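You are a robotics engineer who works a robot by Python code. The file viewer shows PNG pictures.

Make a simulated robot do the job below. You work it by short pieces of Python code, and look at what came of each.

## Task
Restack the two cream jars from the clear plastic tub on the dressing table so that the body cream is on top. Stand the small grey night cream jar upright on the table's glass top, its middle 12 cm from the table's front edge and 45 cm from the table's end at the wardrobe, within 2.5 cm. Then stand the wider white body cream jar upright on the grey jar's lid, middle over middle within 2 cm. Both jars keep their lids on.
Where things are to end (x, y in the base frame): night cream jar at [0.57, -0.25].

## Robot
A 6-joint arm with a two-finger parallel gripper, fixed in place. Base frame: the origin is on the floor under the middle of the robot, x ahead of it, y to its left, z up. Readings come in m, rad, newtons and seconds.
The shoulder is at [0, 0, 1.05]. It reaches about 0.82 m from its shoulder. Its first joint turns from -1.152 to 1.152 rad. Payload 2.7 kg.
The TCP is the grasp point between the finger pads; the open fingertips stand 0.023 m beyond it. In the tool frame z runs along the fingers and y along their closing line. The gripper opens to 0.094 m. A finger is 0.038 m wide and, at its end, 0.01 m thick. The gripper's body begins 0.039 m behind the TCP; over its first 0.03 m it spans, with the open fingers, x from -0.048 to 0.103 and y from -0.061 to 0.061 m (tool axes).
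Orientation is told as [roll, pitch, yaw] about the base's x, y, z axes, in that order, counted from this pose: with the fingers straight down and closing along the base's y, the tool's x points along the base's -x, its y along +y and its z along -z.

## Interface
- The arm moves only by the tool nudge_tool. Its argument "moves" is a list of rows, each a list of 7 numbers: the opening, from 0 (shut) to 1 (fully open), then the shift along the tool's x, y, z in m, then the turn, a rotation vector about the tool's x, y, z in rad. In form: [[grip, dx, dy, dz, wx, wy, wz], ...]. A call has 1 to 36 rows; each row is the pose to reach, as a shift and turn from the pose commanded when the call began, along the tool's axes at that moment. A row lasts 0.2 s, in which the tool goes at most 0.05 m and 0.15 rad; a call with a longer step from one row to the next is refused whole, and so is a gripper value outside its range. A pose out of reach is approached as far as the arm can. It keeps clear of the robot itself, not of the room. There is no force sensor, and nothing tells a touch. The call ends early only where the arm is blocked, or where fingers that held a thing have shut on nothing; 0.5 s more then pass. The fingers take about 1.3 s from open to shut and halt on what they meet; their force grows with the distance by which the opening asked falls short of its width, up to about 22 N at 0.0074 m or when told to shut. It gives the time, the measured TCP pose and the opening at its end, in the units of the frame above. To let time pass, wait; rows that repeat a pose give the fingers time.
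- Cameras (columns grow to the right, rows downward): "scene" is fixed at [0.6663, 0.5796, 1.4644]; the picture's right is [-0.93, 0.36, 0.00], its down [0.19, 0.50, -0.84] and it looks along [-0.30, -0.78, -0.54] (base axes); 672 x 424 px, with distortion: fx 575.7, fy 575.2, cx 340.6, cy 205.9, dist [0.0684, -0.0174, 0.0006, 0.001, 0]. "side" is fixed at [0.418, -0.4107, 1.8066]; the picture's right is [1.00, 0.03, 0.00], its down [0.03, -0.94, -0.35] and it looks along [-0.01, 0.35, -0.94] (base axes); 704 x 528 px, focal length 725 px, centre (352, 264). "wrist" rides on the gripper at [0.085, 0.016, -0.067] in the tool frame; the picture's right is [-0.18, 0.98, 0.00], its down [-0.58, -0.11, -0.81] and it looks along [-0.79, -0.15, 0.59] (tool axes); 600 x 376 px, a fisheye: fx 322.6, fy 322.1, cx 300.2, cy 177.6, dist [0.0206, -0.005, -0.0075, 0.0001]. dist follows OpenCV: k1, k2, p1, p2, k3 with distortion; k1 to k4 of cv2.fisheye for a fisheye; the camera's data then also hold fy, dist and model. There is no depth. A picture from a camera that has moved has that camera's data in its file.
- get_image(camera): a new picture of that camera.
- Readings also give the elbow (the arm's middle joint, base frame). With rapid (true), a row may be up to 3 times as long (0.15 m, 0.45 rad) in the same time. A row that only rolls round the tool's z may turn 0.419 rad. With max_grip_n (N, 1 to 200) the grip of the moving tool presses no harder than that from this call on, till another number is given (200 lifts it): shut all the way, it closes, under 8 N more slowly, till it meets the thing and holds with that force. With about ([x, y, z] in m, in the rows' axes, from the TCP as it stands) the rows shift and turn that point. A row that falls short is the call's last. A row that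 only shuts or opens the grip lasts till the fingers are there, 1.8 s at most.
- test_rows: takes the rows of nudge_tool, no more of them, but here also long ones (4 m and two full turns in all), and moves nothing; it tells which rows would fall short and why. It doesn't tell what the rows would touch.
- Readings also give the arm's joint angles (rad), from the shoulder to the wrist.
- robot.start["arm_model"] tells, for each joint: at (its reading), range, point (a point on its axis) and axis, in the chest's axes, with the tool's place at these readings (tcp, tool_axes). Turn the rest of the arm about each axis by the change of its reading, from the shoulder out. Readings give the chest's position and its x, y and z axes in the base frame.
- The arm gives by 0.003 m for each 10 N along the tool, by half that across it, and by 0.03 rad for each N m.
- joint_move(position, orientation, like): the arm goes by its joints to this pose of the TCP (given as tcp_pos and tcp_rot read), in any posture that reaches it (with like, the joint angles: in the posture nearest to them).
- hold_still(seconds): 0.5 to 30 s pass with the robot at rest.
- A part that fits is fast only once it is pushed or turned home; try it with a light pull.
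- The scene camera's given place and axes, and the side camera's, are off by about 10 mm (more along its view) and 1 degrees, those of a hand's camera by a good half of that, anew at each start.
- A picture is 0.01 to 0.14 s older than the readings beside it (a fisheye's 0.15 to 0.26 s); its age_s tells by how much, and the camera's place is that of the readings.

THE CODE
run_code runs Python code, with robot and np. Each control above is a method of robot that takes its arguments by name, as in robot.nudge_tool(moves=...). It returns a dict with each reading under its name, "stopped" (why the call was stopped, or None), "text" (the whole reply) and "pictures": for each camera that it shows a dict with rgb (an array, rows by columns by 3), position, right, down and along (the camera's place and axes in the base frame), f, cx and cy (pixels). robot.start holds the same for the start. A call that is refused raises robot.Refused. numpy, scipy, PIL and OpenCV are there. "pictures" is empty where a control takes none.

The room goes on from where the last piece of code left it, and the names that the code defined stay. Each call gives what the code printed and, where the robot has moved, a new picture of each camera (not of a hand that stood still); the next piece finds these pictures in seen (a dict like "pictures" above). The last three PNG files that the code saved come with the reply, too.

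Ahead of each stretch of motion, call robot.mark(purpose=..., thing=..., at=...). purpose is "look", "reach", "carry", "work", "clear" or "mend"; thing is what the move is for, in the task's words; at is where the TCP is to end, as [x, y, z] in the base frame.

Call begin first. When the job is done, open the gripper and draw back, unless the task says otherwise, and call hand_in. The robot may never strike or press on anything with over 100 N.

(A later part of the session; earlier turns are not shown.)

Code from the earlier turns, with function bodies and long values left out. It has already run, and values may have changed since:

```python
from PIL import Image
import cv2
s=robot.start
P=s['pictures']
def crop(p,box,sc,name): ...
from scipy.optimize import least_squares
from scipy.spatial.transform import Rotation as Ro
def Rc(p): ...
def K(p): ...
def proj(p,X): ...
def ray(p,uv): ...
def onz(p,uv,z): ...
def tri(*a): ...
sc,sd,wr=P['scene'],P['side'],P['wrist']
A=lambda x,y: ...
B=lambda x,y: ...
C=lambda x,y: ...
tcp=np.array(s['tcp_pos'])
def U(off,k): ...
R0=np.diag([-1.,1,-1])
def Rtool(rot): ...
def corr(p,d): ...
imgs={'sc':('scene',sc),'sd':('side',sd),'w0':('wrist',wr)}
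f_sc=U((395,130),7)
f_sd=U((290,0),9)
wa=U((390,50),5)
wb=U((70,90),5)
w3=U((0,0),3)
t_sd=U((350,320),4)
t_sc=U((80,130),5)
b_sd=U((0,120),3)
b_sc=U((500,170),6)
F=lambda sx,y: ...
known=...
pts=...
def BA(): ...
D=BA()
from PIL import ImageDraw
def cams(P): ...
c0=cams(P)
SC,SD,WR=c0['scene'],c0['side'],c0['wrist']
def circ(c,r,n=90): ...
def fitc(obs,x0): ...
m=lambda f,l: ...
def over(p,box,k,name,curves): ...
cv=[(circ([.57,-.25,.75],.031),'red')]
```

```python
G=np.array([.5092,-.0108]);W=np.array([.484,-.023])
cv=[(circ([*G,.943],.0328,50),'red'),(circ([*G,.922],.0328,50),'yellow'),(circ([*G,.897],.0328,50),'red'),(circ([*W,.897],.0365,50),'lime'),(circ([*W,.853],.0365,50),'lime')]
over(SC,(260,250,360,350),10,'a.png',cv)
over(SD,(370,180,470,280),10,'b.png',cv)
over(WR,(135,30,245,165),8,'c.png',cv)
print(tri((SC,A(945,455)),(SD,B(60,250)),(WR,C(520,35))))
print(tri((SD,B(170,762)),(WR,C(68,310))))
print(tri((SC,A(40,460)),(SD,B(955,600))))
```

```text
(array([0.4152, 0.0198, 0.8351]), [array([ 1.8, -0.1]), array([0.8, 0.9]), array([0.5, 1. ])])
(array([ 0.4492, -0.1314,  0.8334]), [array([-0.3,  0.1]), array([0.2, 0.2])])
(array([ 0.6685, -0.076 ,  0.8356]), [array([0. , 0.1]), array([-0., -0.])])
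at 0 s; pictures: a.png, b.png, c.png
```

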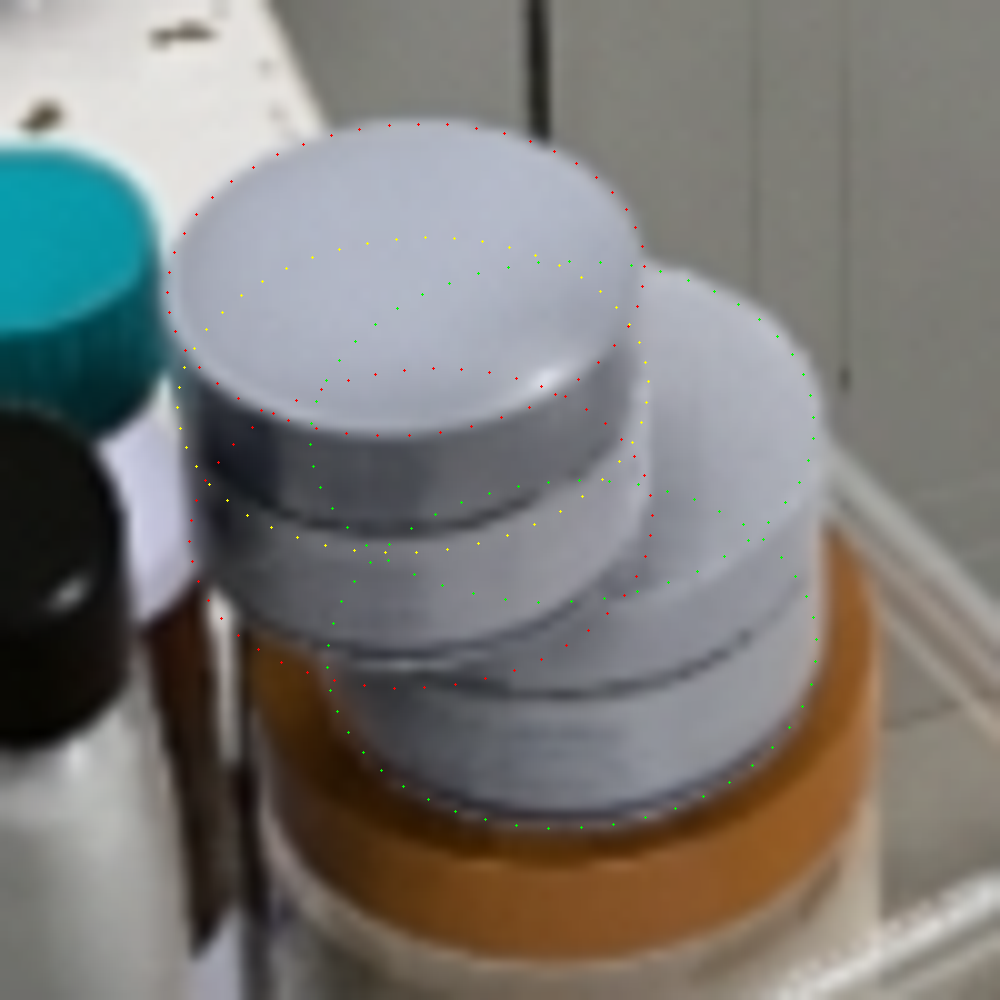

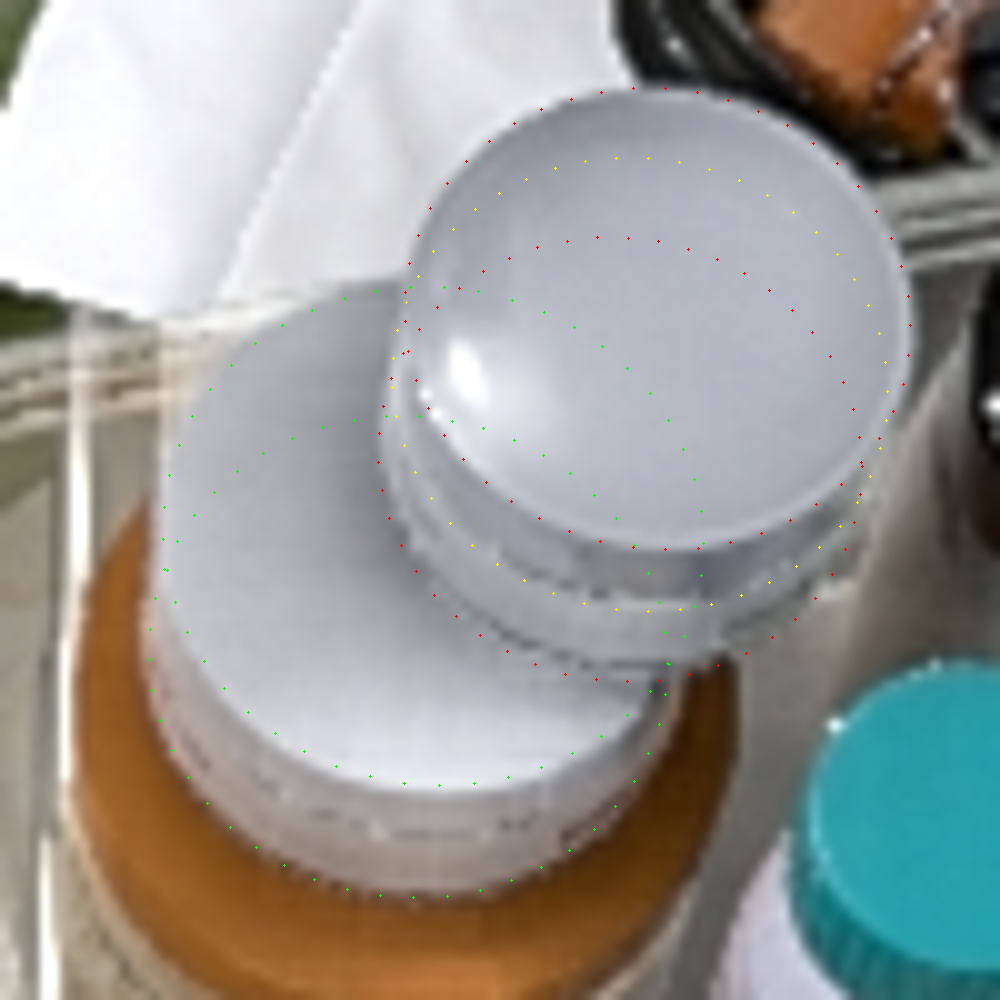

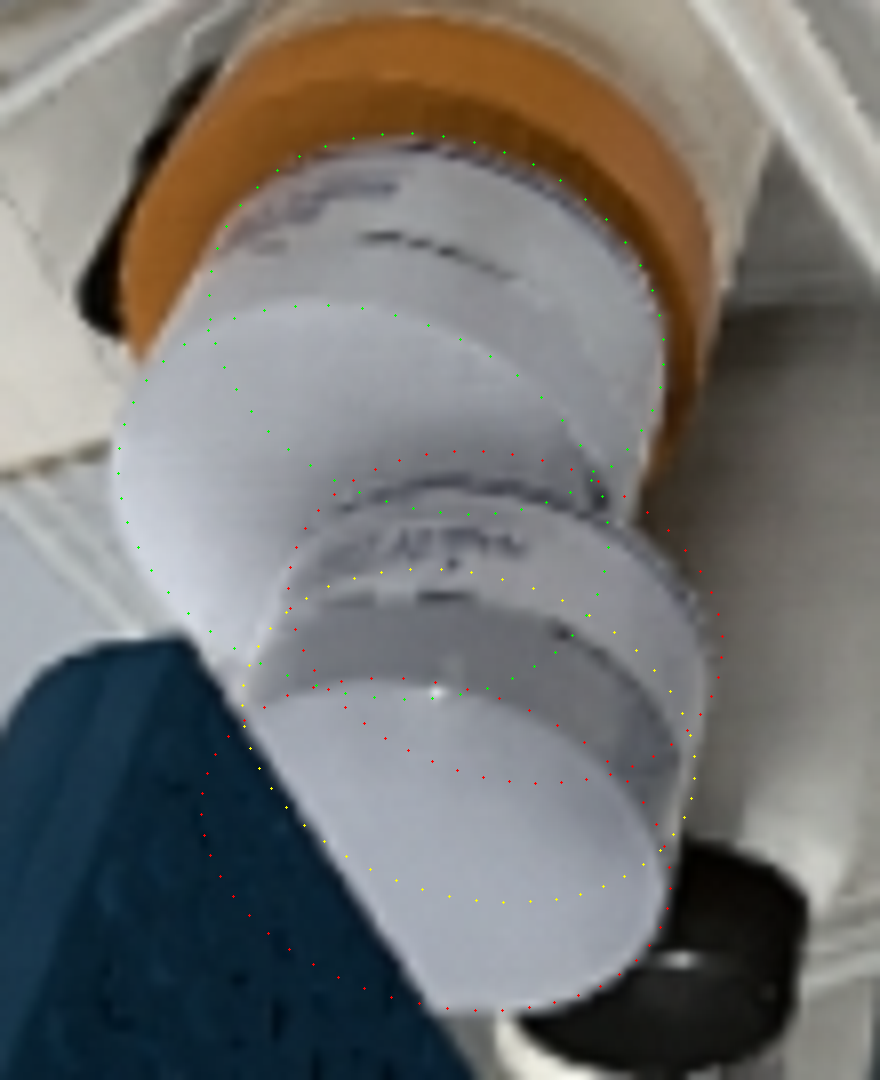

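```python
cmd={'p':np.array(s['tcp_pos']),'yaw':0.0}
def plan(wps,yaw,grip,blend=.04,v0=.03,v1=.02,vmax=.21,acc=.3,dec=.15,yr=(0,.75)):
    Q=[cmd['p']]+[np.array(w,float) for w in wps]; pts=[Q[0]]
    bl=np.broadcast_to(blend,len(Q))
    for i in range(1,len(Q)-1):
        a,b,c=Q[i-1:i+2]; la,lc=np.linalg.norm(b-a),np.linalg.norm(c-b)
        p0=b+(a-b)/la*min(bl[i],la/2); p2=b+(c-b)/lc*min(bl[i],lc/2)
        pts+=[(1-t)**2*p0+2*t*(1-t)*b+t*t*p2 for t in np.linspace(0,1,20)]
    pts=np.array(pts+[Q[-1]]); S=np.r_[0,np.cumsum(np.linalg.norm(np.diff(pts,axis=0),axis=1))]; L=S[-1]
    ss=np.linspace(0,L,1000); v=np.minimum(vmax,np.minimum(np.sqrt(v0**2+2*acc*ss),np.sqrt(v1**2+2*dec*(L-ss))))
    T=np.r_[0,np.cumsum(np.diff(ss)/((v[1:]+v[:-1])/2))]; n=int(np.ceil(T[-1]/.2))
    out=[]
    for x in np.interp(np.linspace(0,T[-1],n+1)[1:],T,ss):
        u=np.clip((x/L-yr[0])/(yr[1]-yr[0]),0,1); u=u*u*(3-2*u)
        out.append((grip,np.array([np.interp(x,S,pts[:,k]) for k in range(3)]),cmd['yaw']+(yaw-cmd['yaw'])*u))
    return out
def rows(pl):
    R=Rtool([0,0,cmd['yaw']])
    return [[float(g),*map(float,R.T@(p-cmd['p'])),*map(float,Ro.from_matrix(R.T@Rtool([0,0,y])).as_rotvec())] for g,p,y in pl]
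def go(pl,**k):
    r=robot.nudge_tool(moves=rows(pl),**k); cmd['p']=pl[-1][1].copy(); cmd['yaw']=pl[-1][2]
    print(r['stopped'],r['text']); return r
YG=np.radians(-22)
pl=plan([[*G,1.015],[*G,.928]],YG,1.0,blend=.045,yr=(0,.72))
print(len(pl)); t=robot.test_rows(moves=rows(pl)); print(t['text'])
print(robot.test_rows(moves=rows([(1,np.array([*G,.928]),YG),(1,np.array([.572,-.25,1.0]),-.15),(1,np.array([.572,-.25,.778]),-.15)]))['text'])
robot.mark(purpose='reach',thing='night cream jar',at=[*map(float,G),.928])
r=go(pl)
```

```text
12
every row is in reach
every row is in reach
None clock: 2.8
tcp_pos: [0.5091, -0.0109, 0.9266]
tcp_rot: [0.004, -0.004, -0.379]
gripper_width: 0.0939
joint angles: [-0.073, 0.733, 0.0, 1.489, 0.002, 0.916, 0.45]
elbow: [0.2301, 0.0179, 1.2695]
joints allow a turn about the tool's z of: [2.443, -3.316]
chest position: [-0.0002, -0.0016, 1.0499]
chest axes: [[1.0, 0.0, 0.0], [0.0, 1.0, 0.0], [0.0, 0.0, 1.0]]
at 3 s; pictures: scene, wrist, side
```

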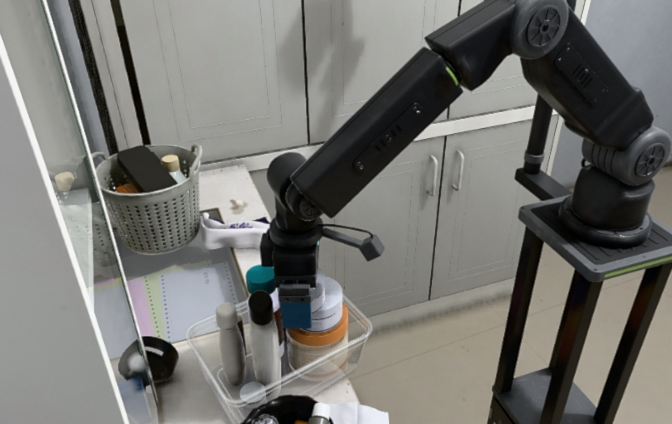

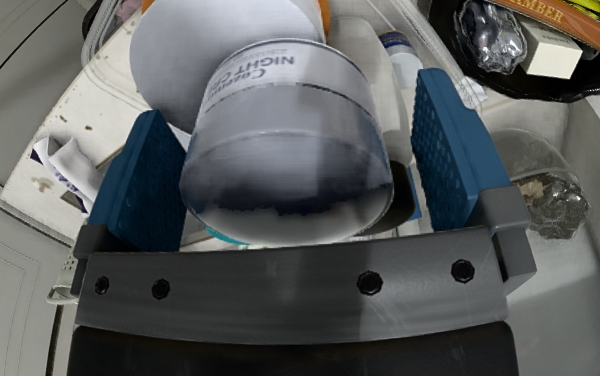

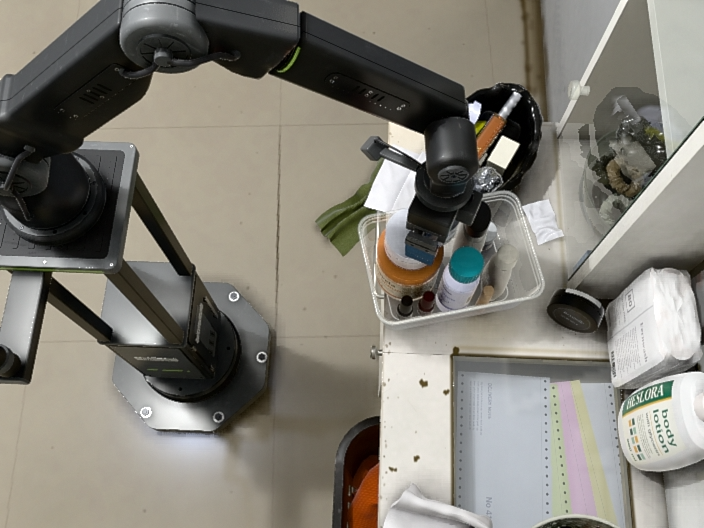

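```python
S1=dict(seen); c1=cams(S1); r1=r
cv=[(circ([*G,.943],.0328),'red'),(circ([*G,.926],.0328),'yellow'),(circ([*G,.902],.0328),'red'),(circ([*W,.897],.037),'lime')]
over(c1['wrist'],(100,0,480,270),3,'c.png',cv)
```

```text
at 3 s; pictures: c.png
```

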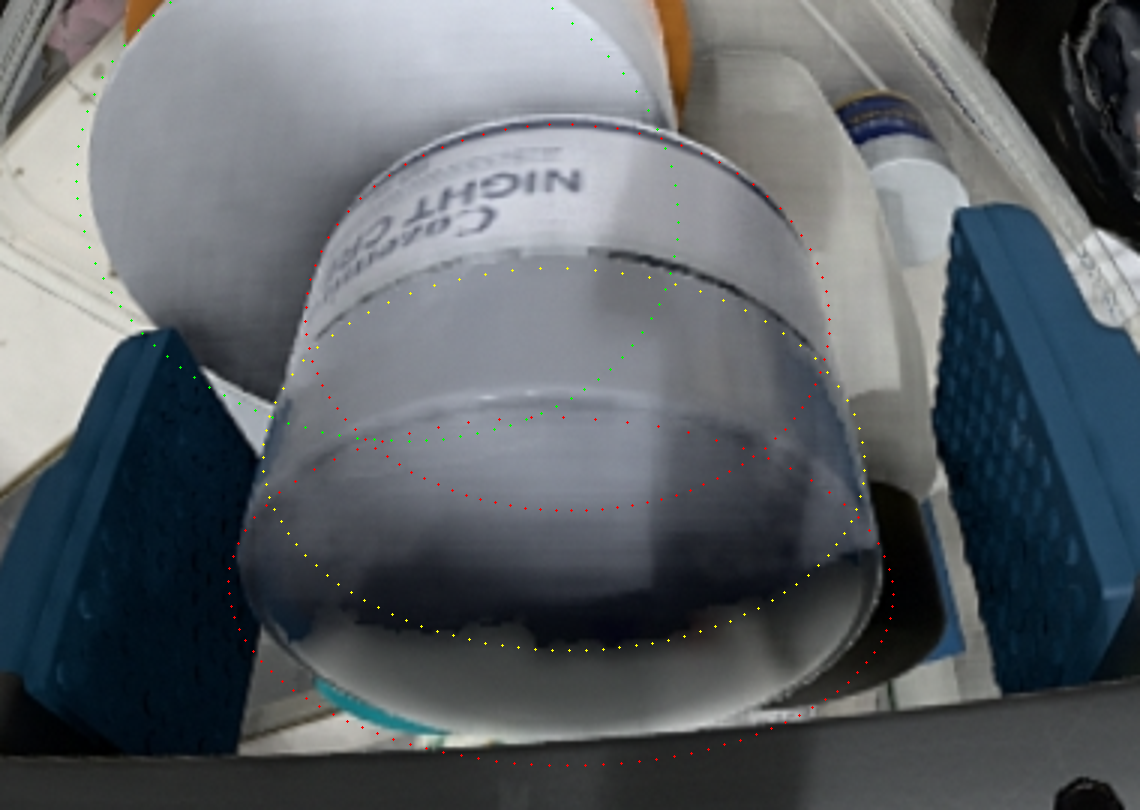

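```python
r=go([(0,cmd['p'],cmd['yaw'])],max_grip_n=16)
```

```text
None clock: 4.3
tcp_pos: [0.5091, -0.0109, 0.9266]
tcp_rot: [0.004, -0.004, -0.388]
gripper_width: 0.0656
joint angles: [-0.073, 0.733, 0.0, 1.489, 0.002, 0.916, 0.459]
elbow: [0.2301, 0.0179, 1.2695]
joints allow a turn about the tool's z of: [2.443, -3.316]
chest position: [-0.0002, -0.0016, 1.0499]
chest axes: [[1.0, 0.0, 0.0], [0.0, 1.0, 0.0], [0.0, 0.0, 1.0]]
at 4 s; pictures: scene, wrist, side
```

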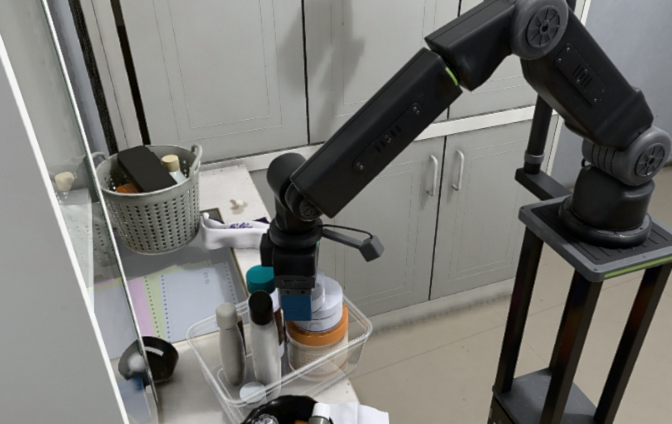

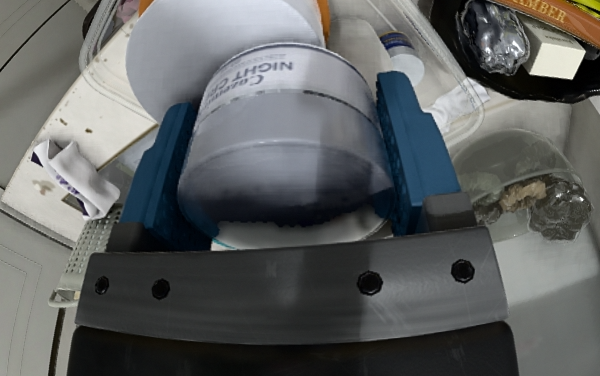

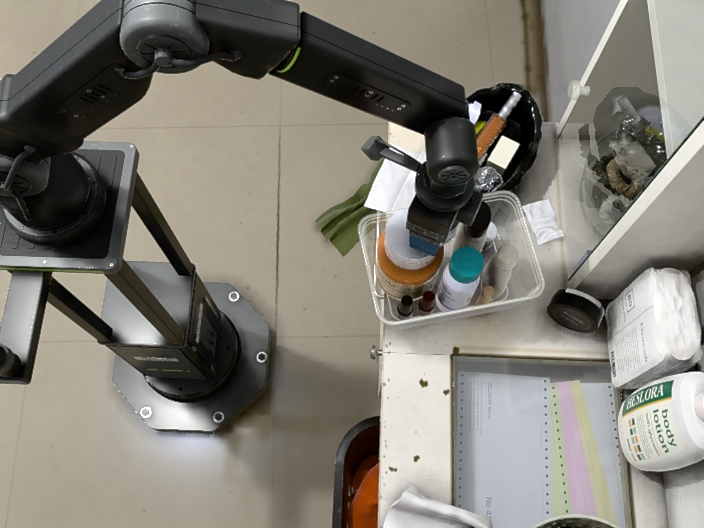

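```python
S2=dict(seen)
T=np.array([.573,-.25]); YP=np.radians(-8)
pl=plan([[*G,1.0],[*T,.975],[*T,.781]],YP,0.0,blend=[0,.036,.09,0],v0=.02,acc=.2,v1=.012,dec=.1,yr=(.15,.7))
print(len(pl))
robot.mark(purpose='carry',thing='night cream jar',at=[*map(float,T),.781])
r=go(pl)
```

```text
18
None clock: 8.4
tcp_pos: [0.5708, -0.2496, 0.778]
tcp_rot: [0.0, -0.001, -0.138]
gripper_width: 0.0655
joint angles: [0.333, 1.445, 0.0, 0.571, -0.003, 1.126, -0.194]
elbow: [0.3008, -0.1059, 1.063]
joints allow a turn about the tool's z of: [3.142, -2.793]
chest position: [-0.0002, -0.0016, 1.0499]
chest axes: [[1.0, 0.0, 0.0], [0.0, 1.0, 0.0], [0.0, 0.0, 1.0]]
at 8 s; pictures: scene, wrist, side
```

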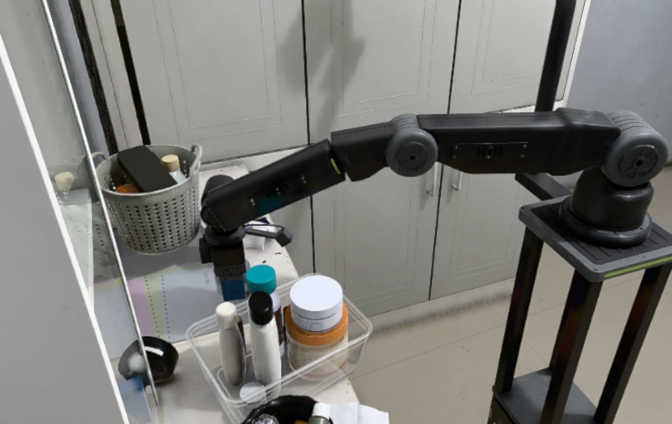

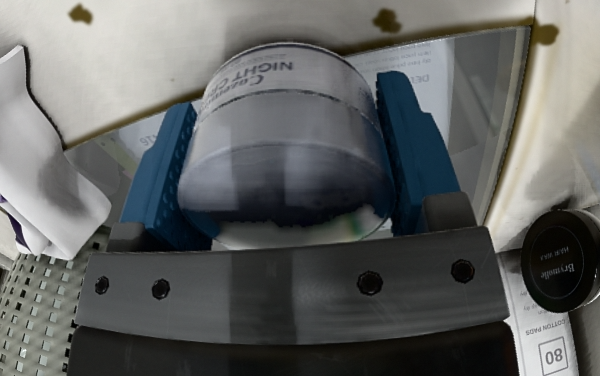

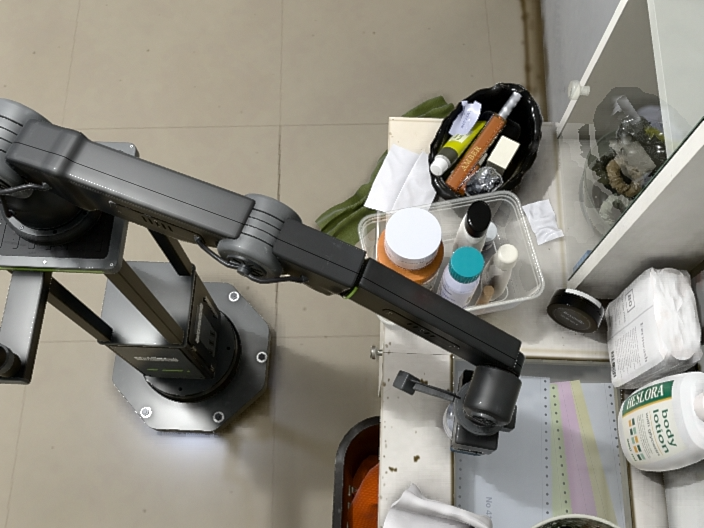

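```python
S3=dict(seen); r3=r; c3=cams(S3)
a=S2['wrist']['rgb'][10:150,170:420]; b=S3['wrist']['rgb'][10:150,170:420]
crop(np.vstack([a,b]),(0,0,250,280),4,'a.png')
cv=[(np.array([[.5031,-.3037,.7494],[.5453,-.2088,.7493]]),'red'),(circ([.5708,-.2496,.7493],.031),'lime')]
over(c3['wrist'],(0,0,600,200),3,'c.png',cv)
cv=[(circ([*W,.897],.0365,50),'lime'),(circ([*W,.853],.0365,50),'lime')]
tp=np.array(r3['tcp_pos']);Rt=Rtool(r3['tcp_rot'])
cv.append((np.array([tp+Rt@[sx*.019,sy*y,.023] for sx in(-1,1) for sy in(-1,1) for y in(.033,.043)]),'red'))
over(c3['scene'],(200,240,360,350),7,'b.png',cv)
```

```text
at 8 s; pictures: a.png, c.png, b.png
```

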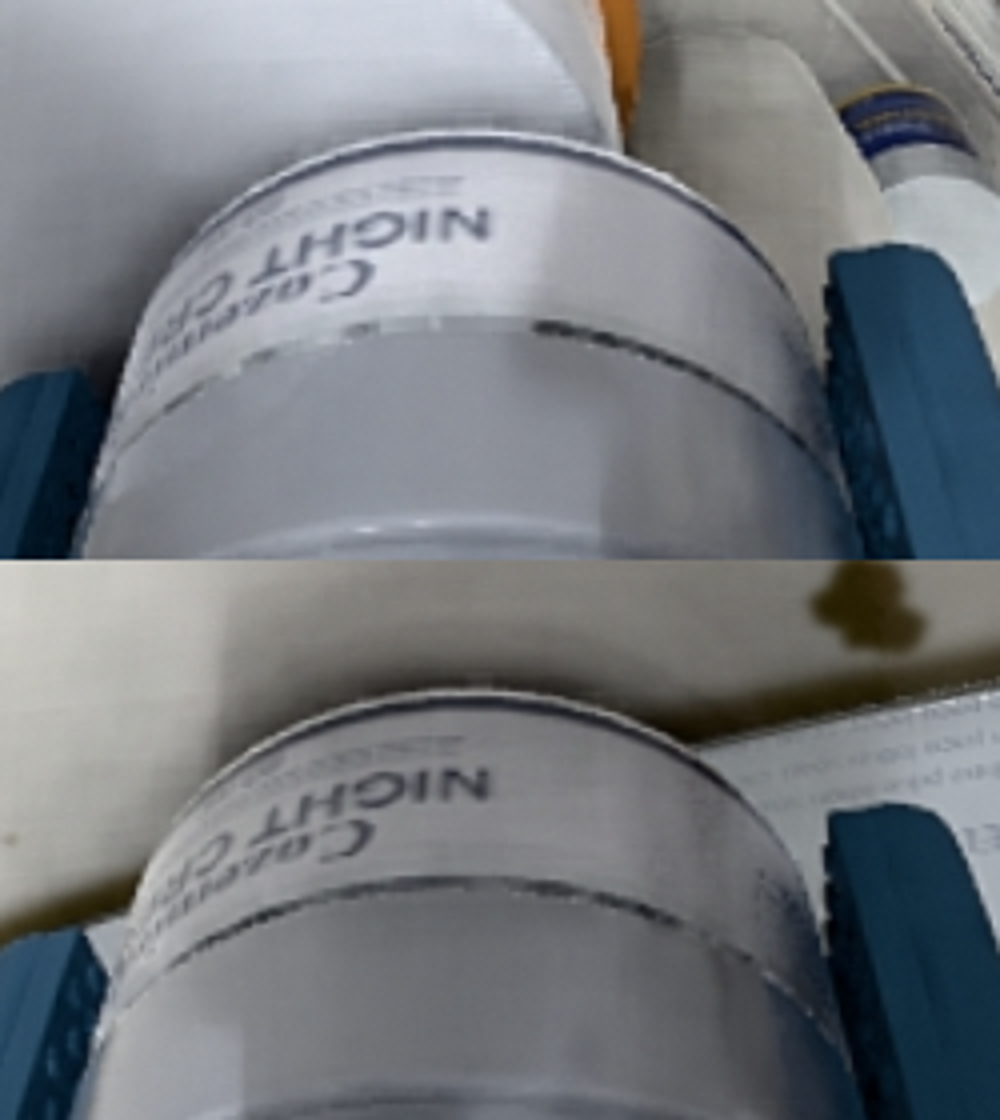

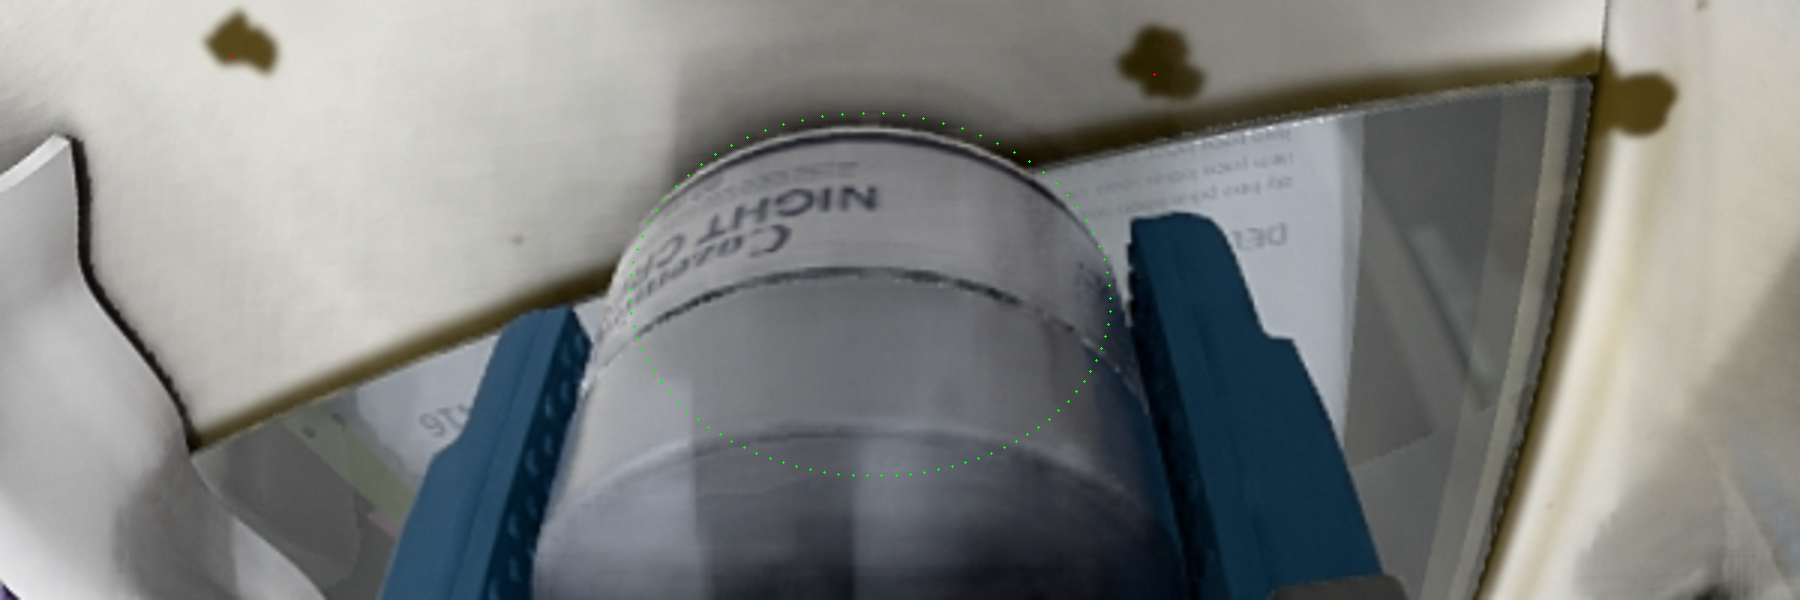

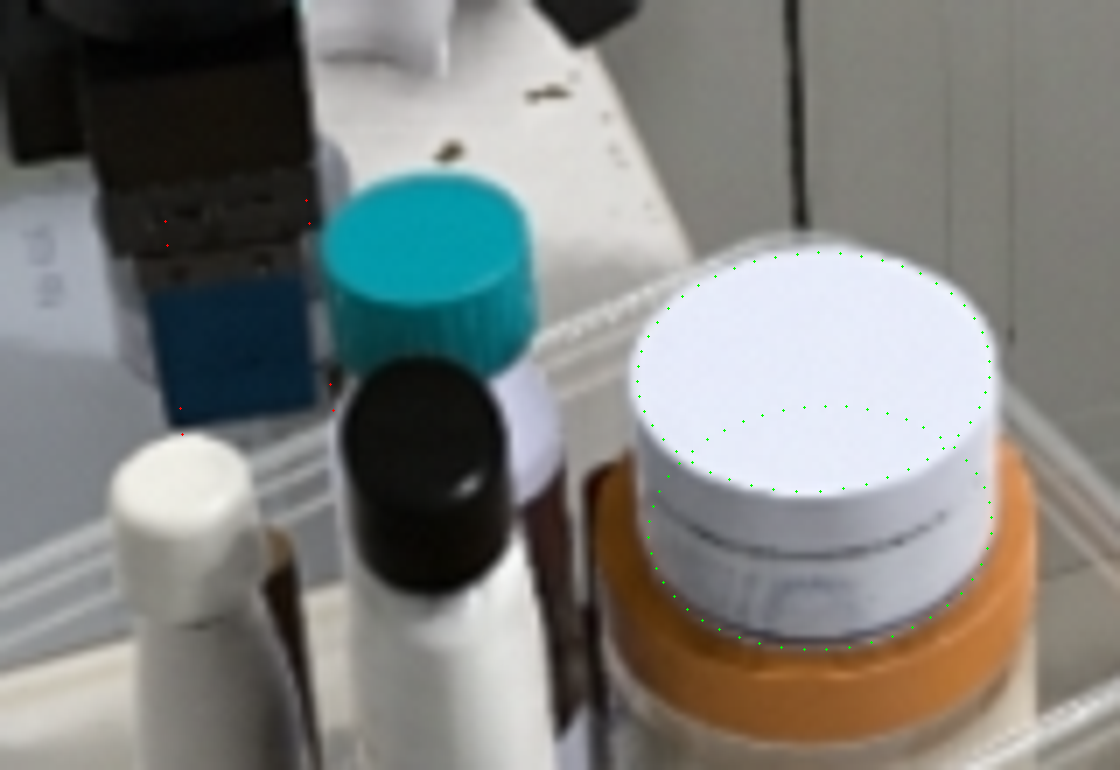

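```python
w=c3['wrist']
q=onz(w,m(w3,[(243,44),(1161,63),(1640,103)]),w['position'][2]-.1)
ref=onz(SD,m(t_sd,[(265,553),(385,289),(424,121)]),.7495)
for i,j in((0,1),(0,2),(1,2)): print('cam over table',.1*np.linalg.norm(ref[i]-ref[j])/np.linalg.norm(q[i]-q[j]))
def edges(p,c,r,angs,wd=.003,sign=0):
    g=cv2.GaussianBlur(p['rgb'].astype(np.float32),(0,0),.6); from scipy.ndimage import map_coordinates as mc
    out=[]
    for t in np.radians(angs):
        rr=np.linspace(r-wd,r+wd,61); uv=proj(p,np.c_[c[0]+rr*np.cos(t),c[1]+rr*np.sin(t),np.full(61,c[2])])
        v=np.stack([mc(g[...,k],[uv[:,1],uv[:,0]],order=3) for k in range(3)],1)
        d=np.linalg.norm(np.gradient(v,axis=0),axis=1); i=d.argmax()
        if 2<i<58 and uv[i,1]>1: out.append(uv[i])
    return np.array(out)
def fitr(obs,x0,fixz=None):
    def res(v):
        z=v[2] if fixz is None else fixz
        return np.r_[np.concatenate([np.linalg.norm(onz(p,uv,z)[:,:2]-v[:2],axis=1)-v[3] for p,uv in obs]),(v[2]-z)]
    o=least_squares(res,x0,loss='cauchy',f_scale=.0004); return o.x.round(4),np.median(np.abs(o.fun)).round(5)
obs=[(c3[k],edges(c3[k],[*W,.897],.0372,np.arange(0,360,10))) for k in('scene','side')]
fw=fitr(obs,[*W,.897,.037]);print('white',fw)
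w1=c1['wrist']; u=U((100,0),3)
uv=m(u,[(165,0),(120,55),(92,130),(92,200),(112,270),(150,325),(205,367),(265,396),(575,0),(620,48),(650,100)])
f=fitr([(w1,uv)],[*W,.897,.037],fixz=w1['position'][2]-.1);print(f,'cam over white lid',.1*fw[0][3]/f[0][3])
print(w1['position'],w['position'])
```

```text
cam over table 0.09519506135719513
cam over table 0.09552286564459862
cam over table 0.09612205133021114
white (array([ 0.4839, -0.0225,  0.8971,  0.0381]), np.float64(0.00017))
(array([ 0.4862, -0.0252,  0.8899,  0.0389]), np.float64(0.00032)) cam over white lid 0.09794344473007714
[0.44004849 0.0369067  0.98991699] [ 0.49268526 -0.21942178  0.84289081]
at 8 s; pictures: none, as the robot has not moved
```

```python
W=np.array([.4842,-.023])
robot.mark(purpose='clear',thing='night cream jar',at=[*map(float,cmd['p'])])
r=go([(1,cmd['p'],cmd['yaw'])]); r4=r
if r['stopped'] is None and r['gripper_width']>.09:
    pl=plan([[*T,.985],[*W,.98],[*W,.884]],YG,1.0,blend=[0,.09,.045,0],yr=(.25,.75))
    robot.mark(purpose='reach',thing='body cream jar',at=[*map(float,W),.884])
    r=go(pl)
```

```text
None clock: 9.4
tcp_pos: [0.5709, -0.2496, 0.7781]
tcp_rot: [0.0, -0.001, -0.138]
gripper_width: 0.0941
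joint angles: [0.333, 1.445, 0.0, 0.571, -0.003, 1.126, -0.194]
elbow: [0.3008, -0.1059, 1.063]
joints allow a turn about the tool's z of: [3.142, -2.793]
chest position: [-0.0002, -0.0016, 1.0499]
chest axes: [[1.0, 0.0, 0.0], [0.0, 1.0, 0.0], [0.0, 0.0, 1.0]]
None clock: 13.1
tcp_pos: [0.4823, -0.0218, 0.8848]
tcp_rot: [0.003, -0.001, -0.383]
gripper_width: 0.0941
joint angles: [-0.052, 0.745, 0.0, 1.628, 0.0, 0.766, 0.436]
elbow: [0.2384, 0.0108, 1.2648]
joints allow a turn about the tool's z of: [2.443, -3.316]
chest position: [-0.0002, -0.0016, 1.0499]
chest axes: [[1.0, 0.0, 0.0], [0.0, 1.0, 0.0], [0.0, 0.0, 1.0]]
at 13 s; pictures: scene, wrist, side
```

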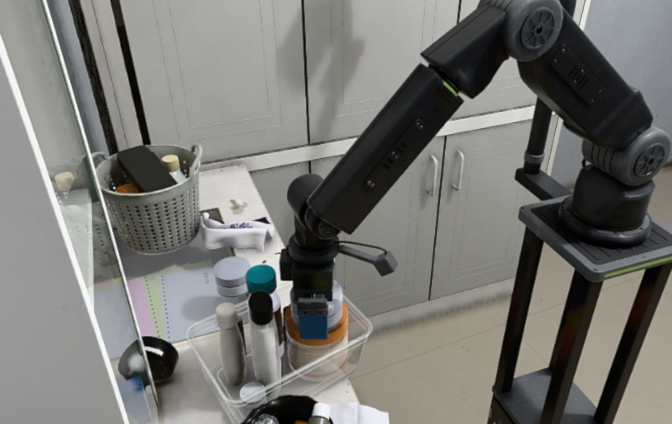

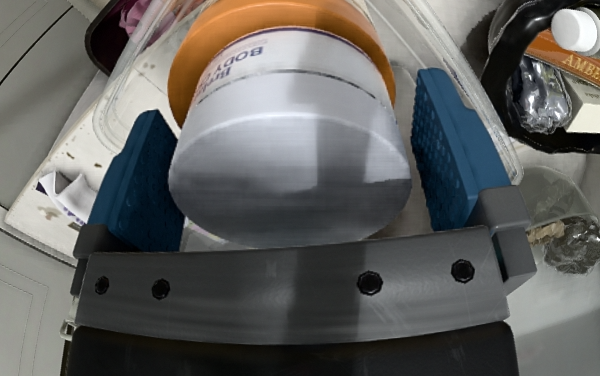

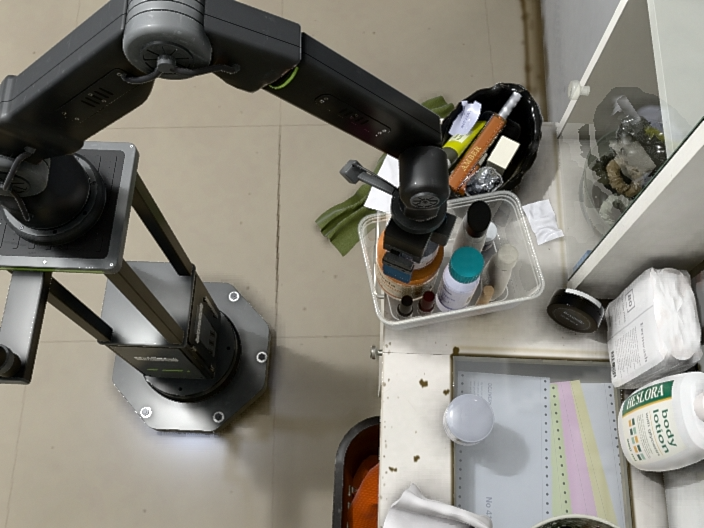

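```python
S4=dict(seen); c4=cams(S4)
obs=[(c4[k],edges(c4[k],[*T,.7955],.033,np.arange(0,360,10),wd=.004)) for k in('scene','side')]
fg=fitr(obs,[*T,.7955,.033]);print('grey now',fg)
obs=[(c0[k],edges(c0[k],[*G,.943],.033,np.arange(0,360,10),wd=.003)) for k in('scene','side')]
print('grey before',fitr(obs,[*G,.943,.033]))
g=fg[0]
cv=[(circ(g[:3],g[3],50),'red'),(circ([*g[:2],.75],.031,50),'lime')]
over(c4['scene'],(200,240,280,320),10,'a.png',cv)
over(c4['side'],(430,380,510,460),10,'b.png',cv)
over(c4['wrist'],(100,0,480,270),3,'c.png',[(circ([*W,.897],.0375),'red'),(circ([*W,.854],.036),'lime')])
r=go([(0,cmd['p'],cmd['yaw'])],max_grip_n=18)
```

```text
grey now (array([ 0.5725, -0.2512,  0.7943,  0.0331]), np.float64(0.00029))
grey before (array([ 0.5095, -0.0108,  0.9433,  0.033 ]), np.float64(0.00021))
None clock: 14.3
tcp_pos: [0.4822, -0.0219, 0.8847]
tcp_rot: [0.003, -0.001, -0.383]
gripper_width: 0.0752
joint angles: [-0.052, 0.744, 0.0, 1.628, 0.0, 0.764, 0.436]
elbow: [0.2384, 0.0108, 1.2648]
joints allow a turn about the tool's z of: [2.443, -3.316]
chest position: [-0.0002, -0.0016, 1.0499]
chest axes: [[1.0, 0.0, 0.0], [0.0, 1.0, 0.0], [0.0, 0.0, 1.0]]
at 14 s; pictures: scene, wrist, side, a.png, b.png, c.png
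```

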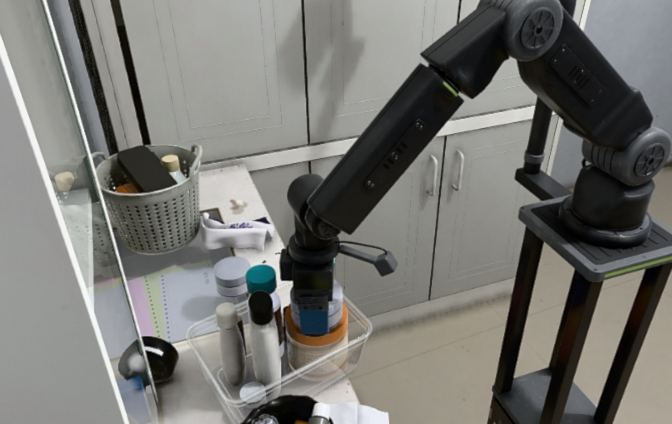

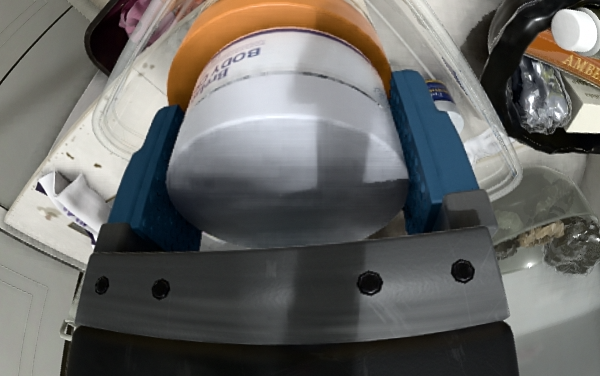

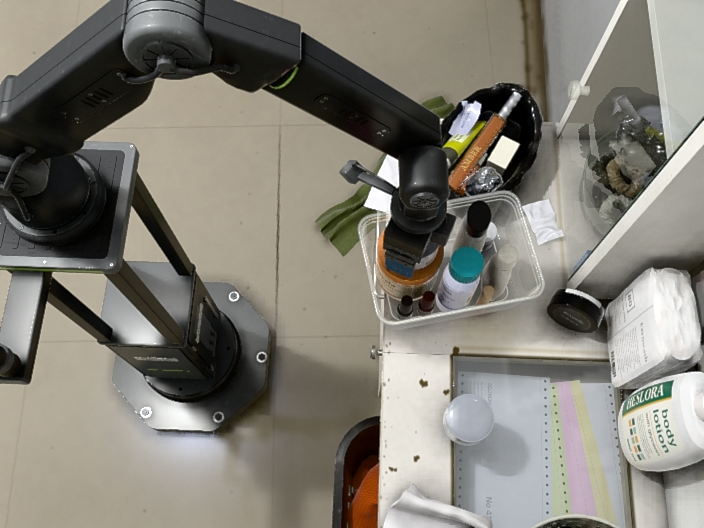

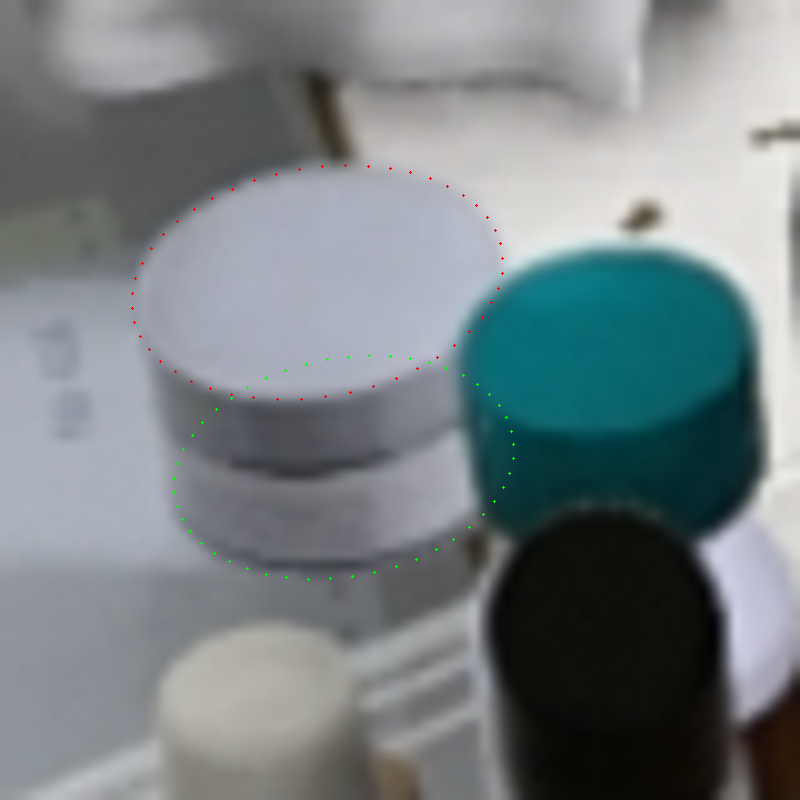

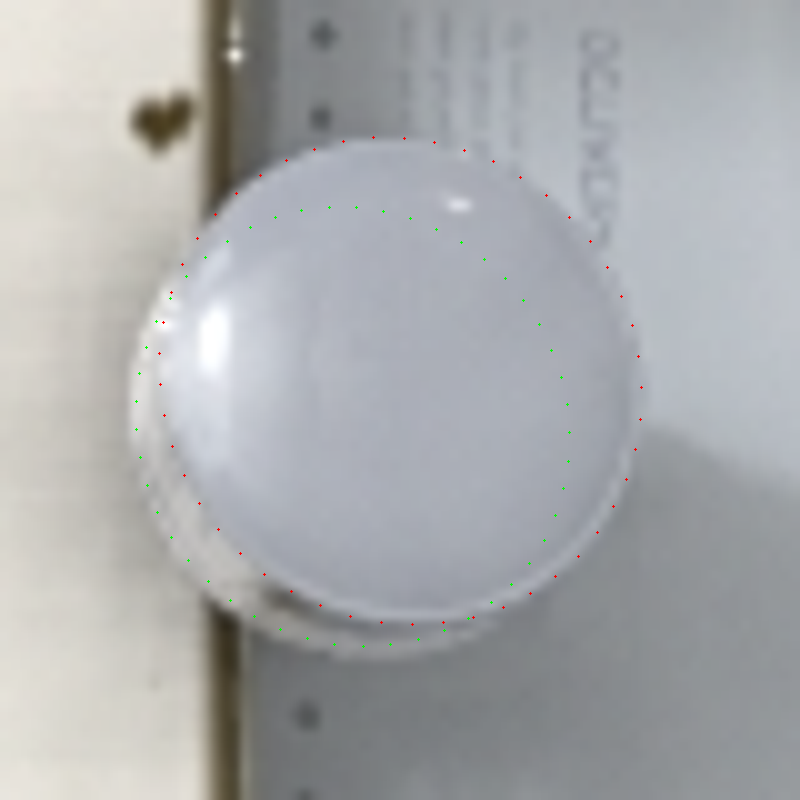

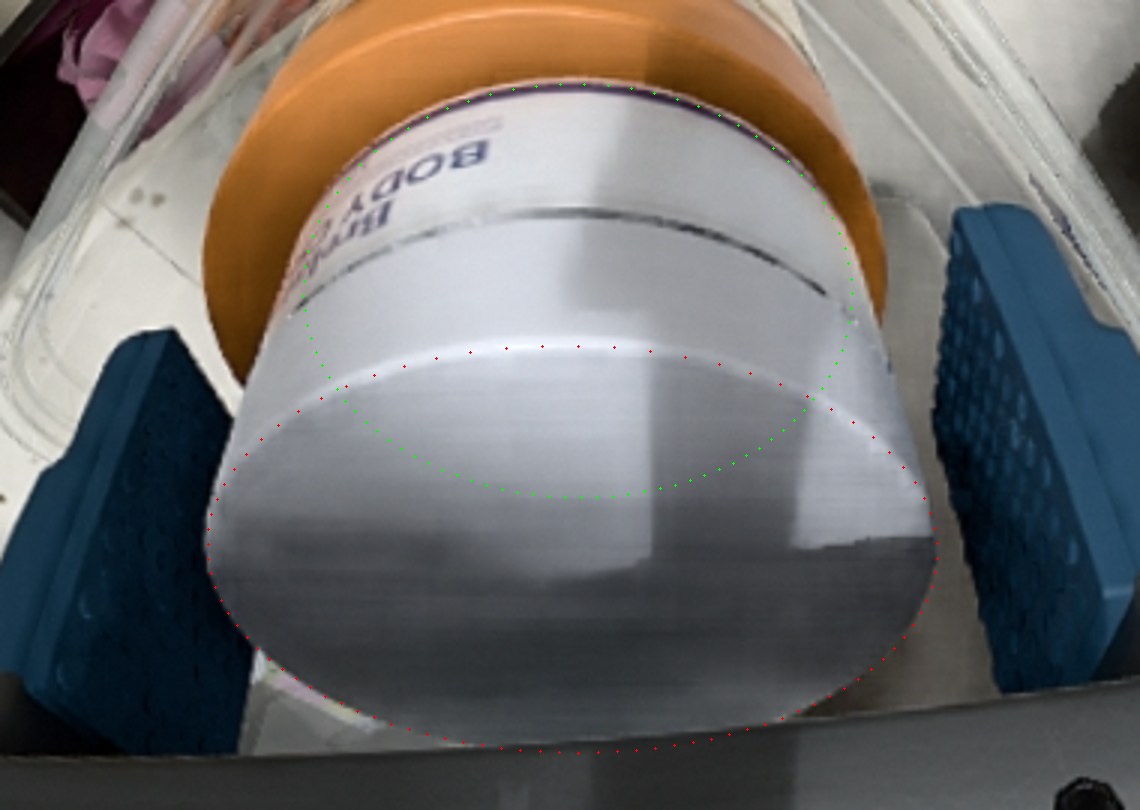

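```python
S5=dict(seen)
T2=np.array([.5728,-.2505])
pl=plan([[*W,.995],[*T2,.975],[*T2,.827]],YP,0.0,blend=[0,.04,.08,0],v0=.02,acc=.2,v1=.012,dec=.1,yr=(.22,.75))
robot.mark(purpose='carry',thing='body cream jar',at=[*map(float,T2),.827])
r=go(pl)
```

```text
None clock: 18.3
tcp_pos: [0.5726, -0.2495, 0.8321]
tcp_rot: [0.001, -0.002, -0.137]
gripper_width: 0.0753
joint angles: [0.333, 1.325, 0.0, 0.641, 0.002, 1.176, -0.199]
elbow: [0.299, -0.1033, 1.0994]
joints allow a turn about the tool's z of: [3.142, -2.793]
chest position: [-0.0003, -0.0015, 1.0499]
chest axes: [[1.0, 0.0, 0.0001], [0.0, 1.0, -0.0001], [-0.0001, 0.0001, 1.0]]
at 18 s; pictures: scene, wrist, side
```

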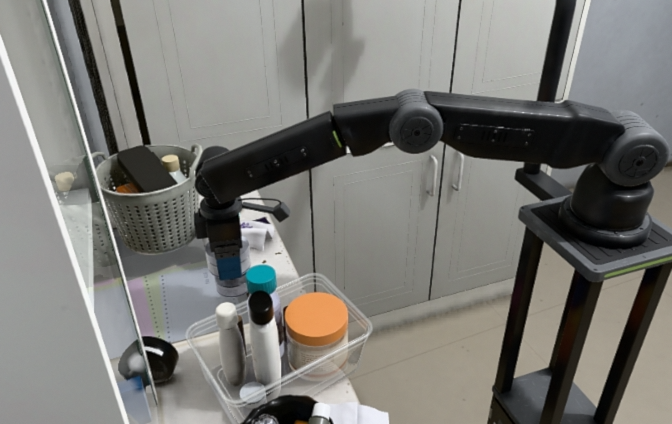

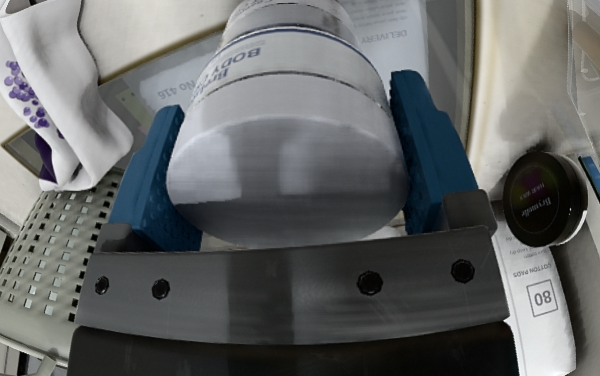

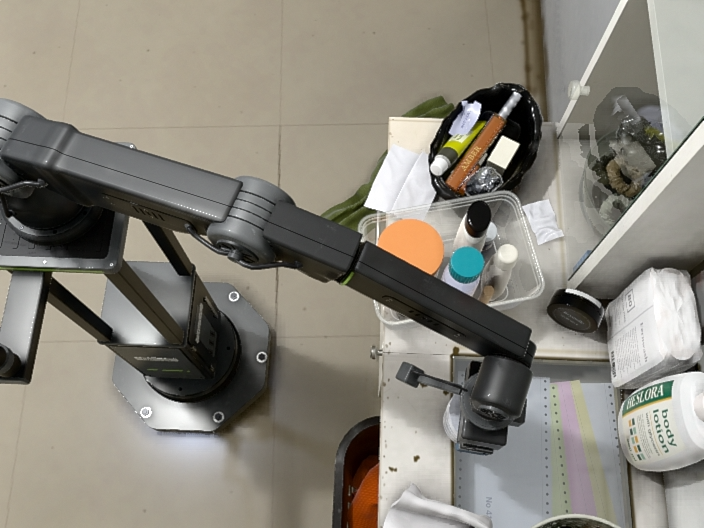

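```python
S6=dict(seen); c6=cams(S6)
cv=[(circ(g[:3],g[3],50),'red'),(circ([*g[:2],.75],.031,50),'lime'),(circ([*g[:2],.844],.0375,50),'yellow'),(circ([*g[:2],.801],.036,50),'yellow')]
over(c6['scene'],(190,220,280,310),10,'a.png',cv)
over(c6['wrist'],(100,0,480,270),3,'c.png',cv)
obs=[(c6['scene'],edges(c6['scene'],[.484,-.024,.851],.048,np.arange(0,360,10),wd=.004)),(c6['side'],edges(c6['side'],[.484,-.024,.851],.048,np.arange(-40,180,10),wd=.004))]
print(fitr(obs,[.484,-.024,.851,.048]))
```

```text
(array([ 0.4835, -0.0277,  0.8509,  0.0472]), np.float64(0.00024))
at 18 s; pictures: a.png, c.png
```

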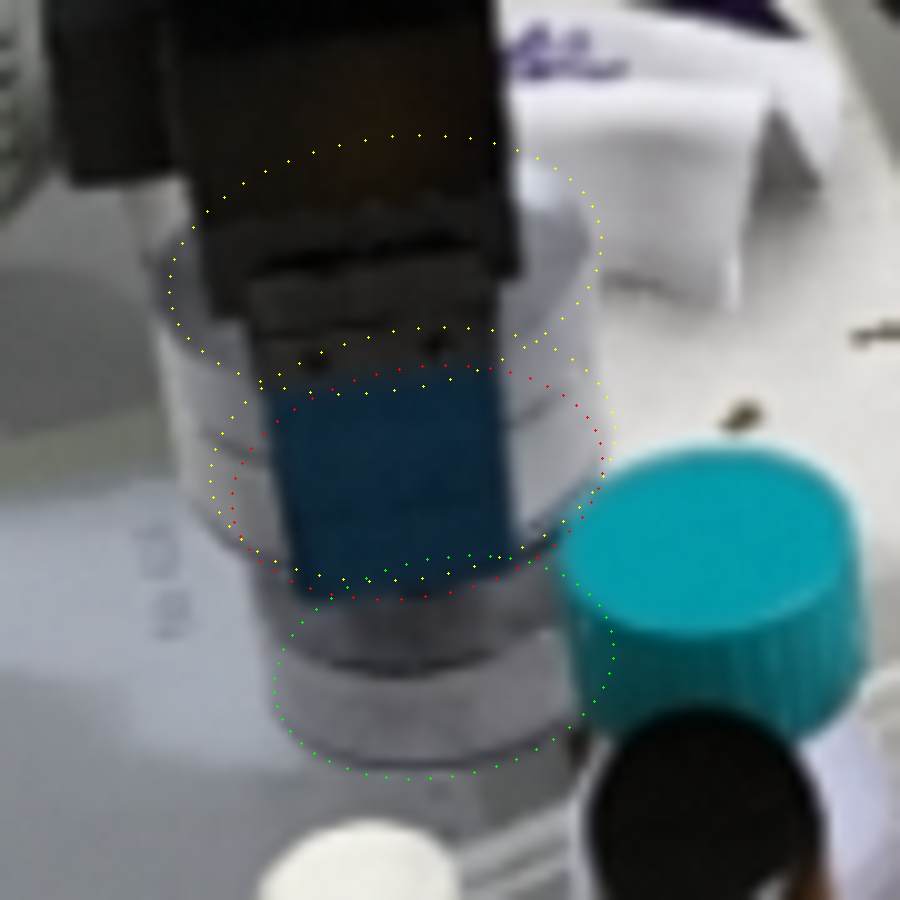

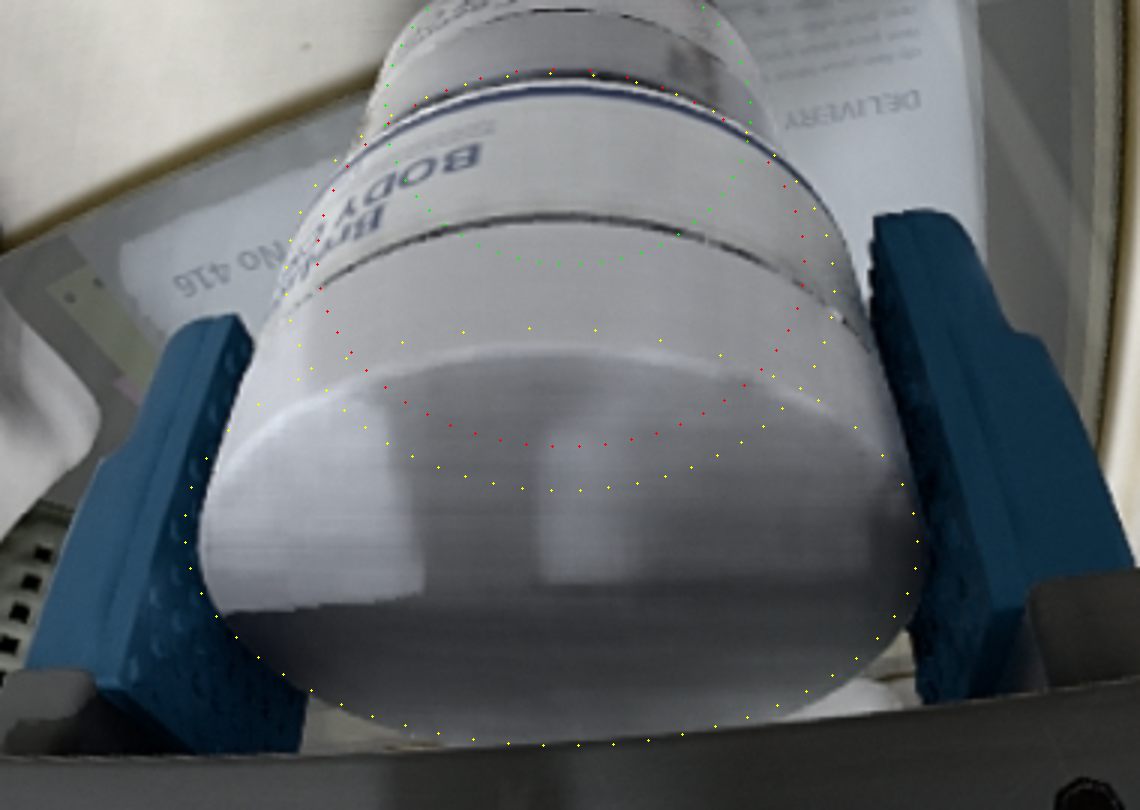

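```python
E=[.48,-.22,1.0]
p0=cmd['p'].copy(); p1=p0+[0,0,.003]
cmd['p']=p1; rest=plan([[*T2,.96],E],YP,1.0,blend=.055,v0=.02,acc=.2); cmd['p']=p0
robot.mark(purpose='clear',thing='body cream jar',at=E)
r=go([(0,p1,YP),(1,p1,YP),(1,p1,YP)]+rest)
```

```text
None clock: 22.0
tcp_pos: [0.4784, -0.2211, 1.0027]
tcp_rot: [0.001, -0.002, -0.137]
gripper_width: 0.094
joint angles: [0.34, 0.674, 0.0, 1.332, 0.002, 1.133, -0.206]
elbow: [0.2082, -0.0726, 1.2802]
joints allow a turn about the tool's z of: [3.142, -2.793]
chest position: [-0.0002, -0.0016, 1.0499]
chest axes: [[1.0, 0.0, 0.0], [0.0, 1.0, 0.0], [0.0, 0.0, 1.0]]
at 22 s; pictures: scene, wrist, side
```

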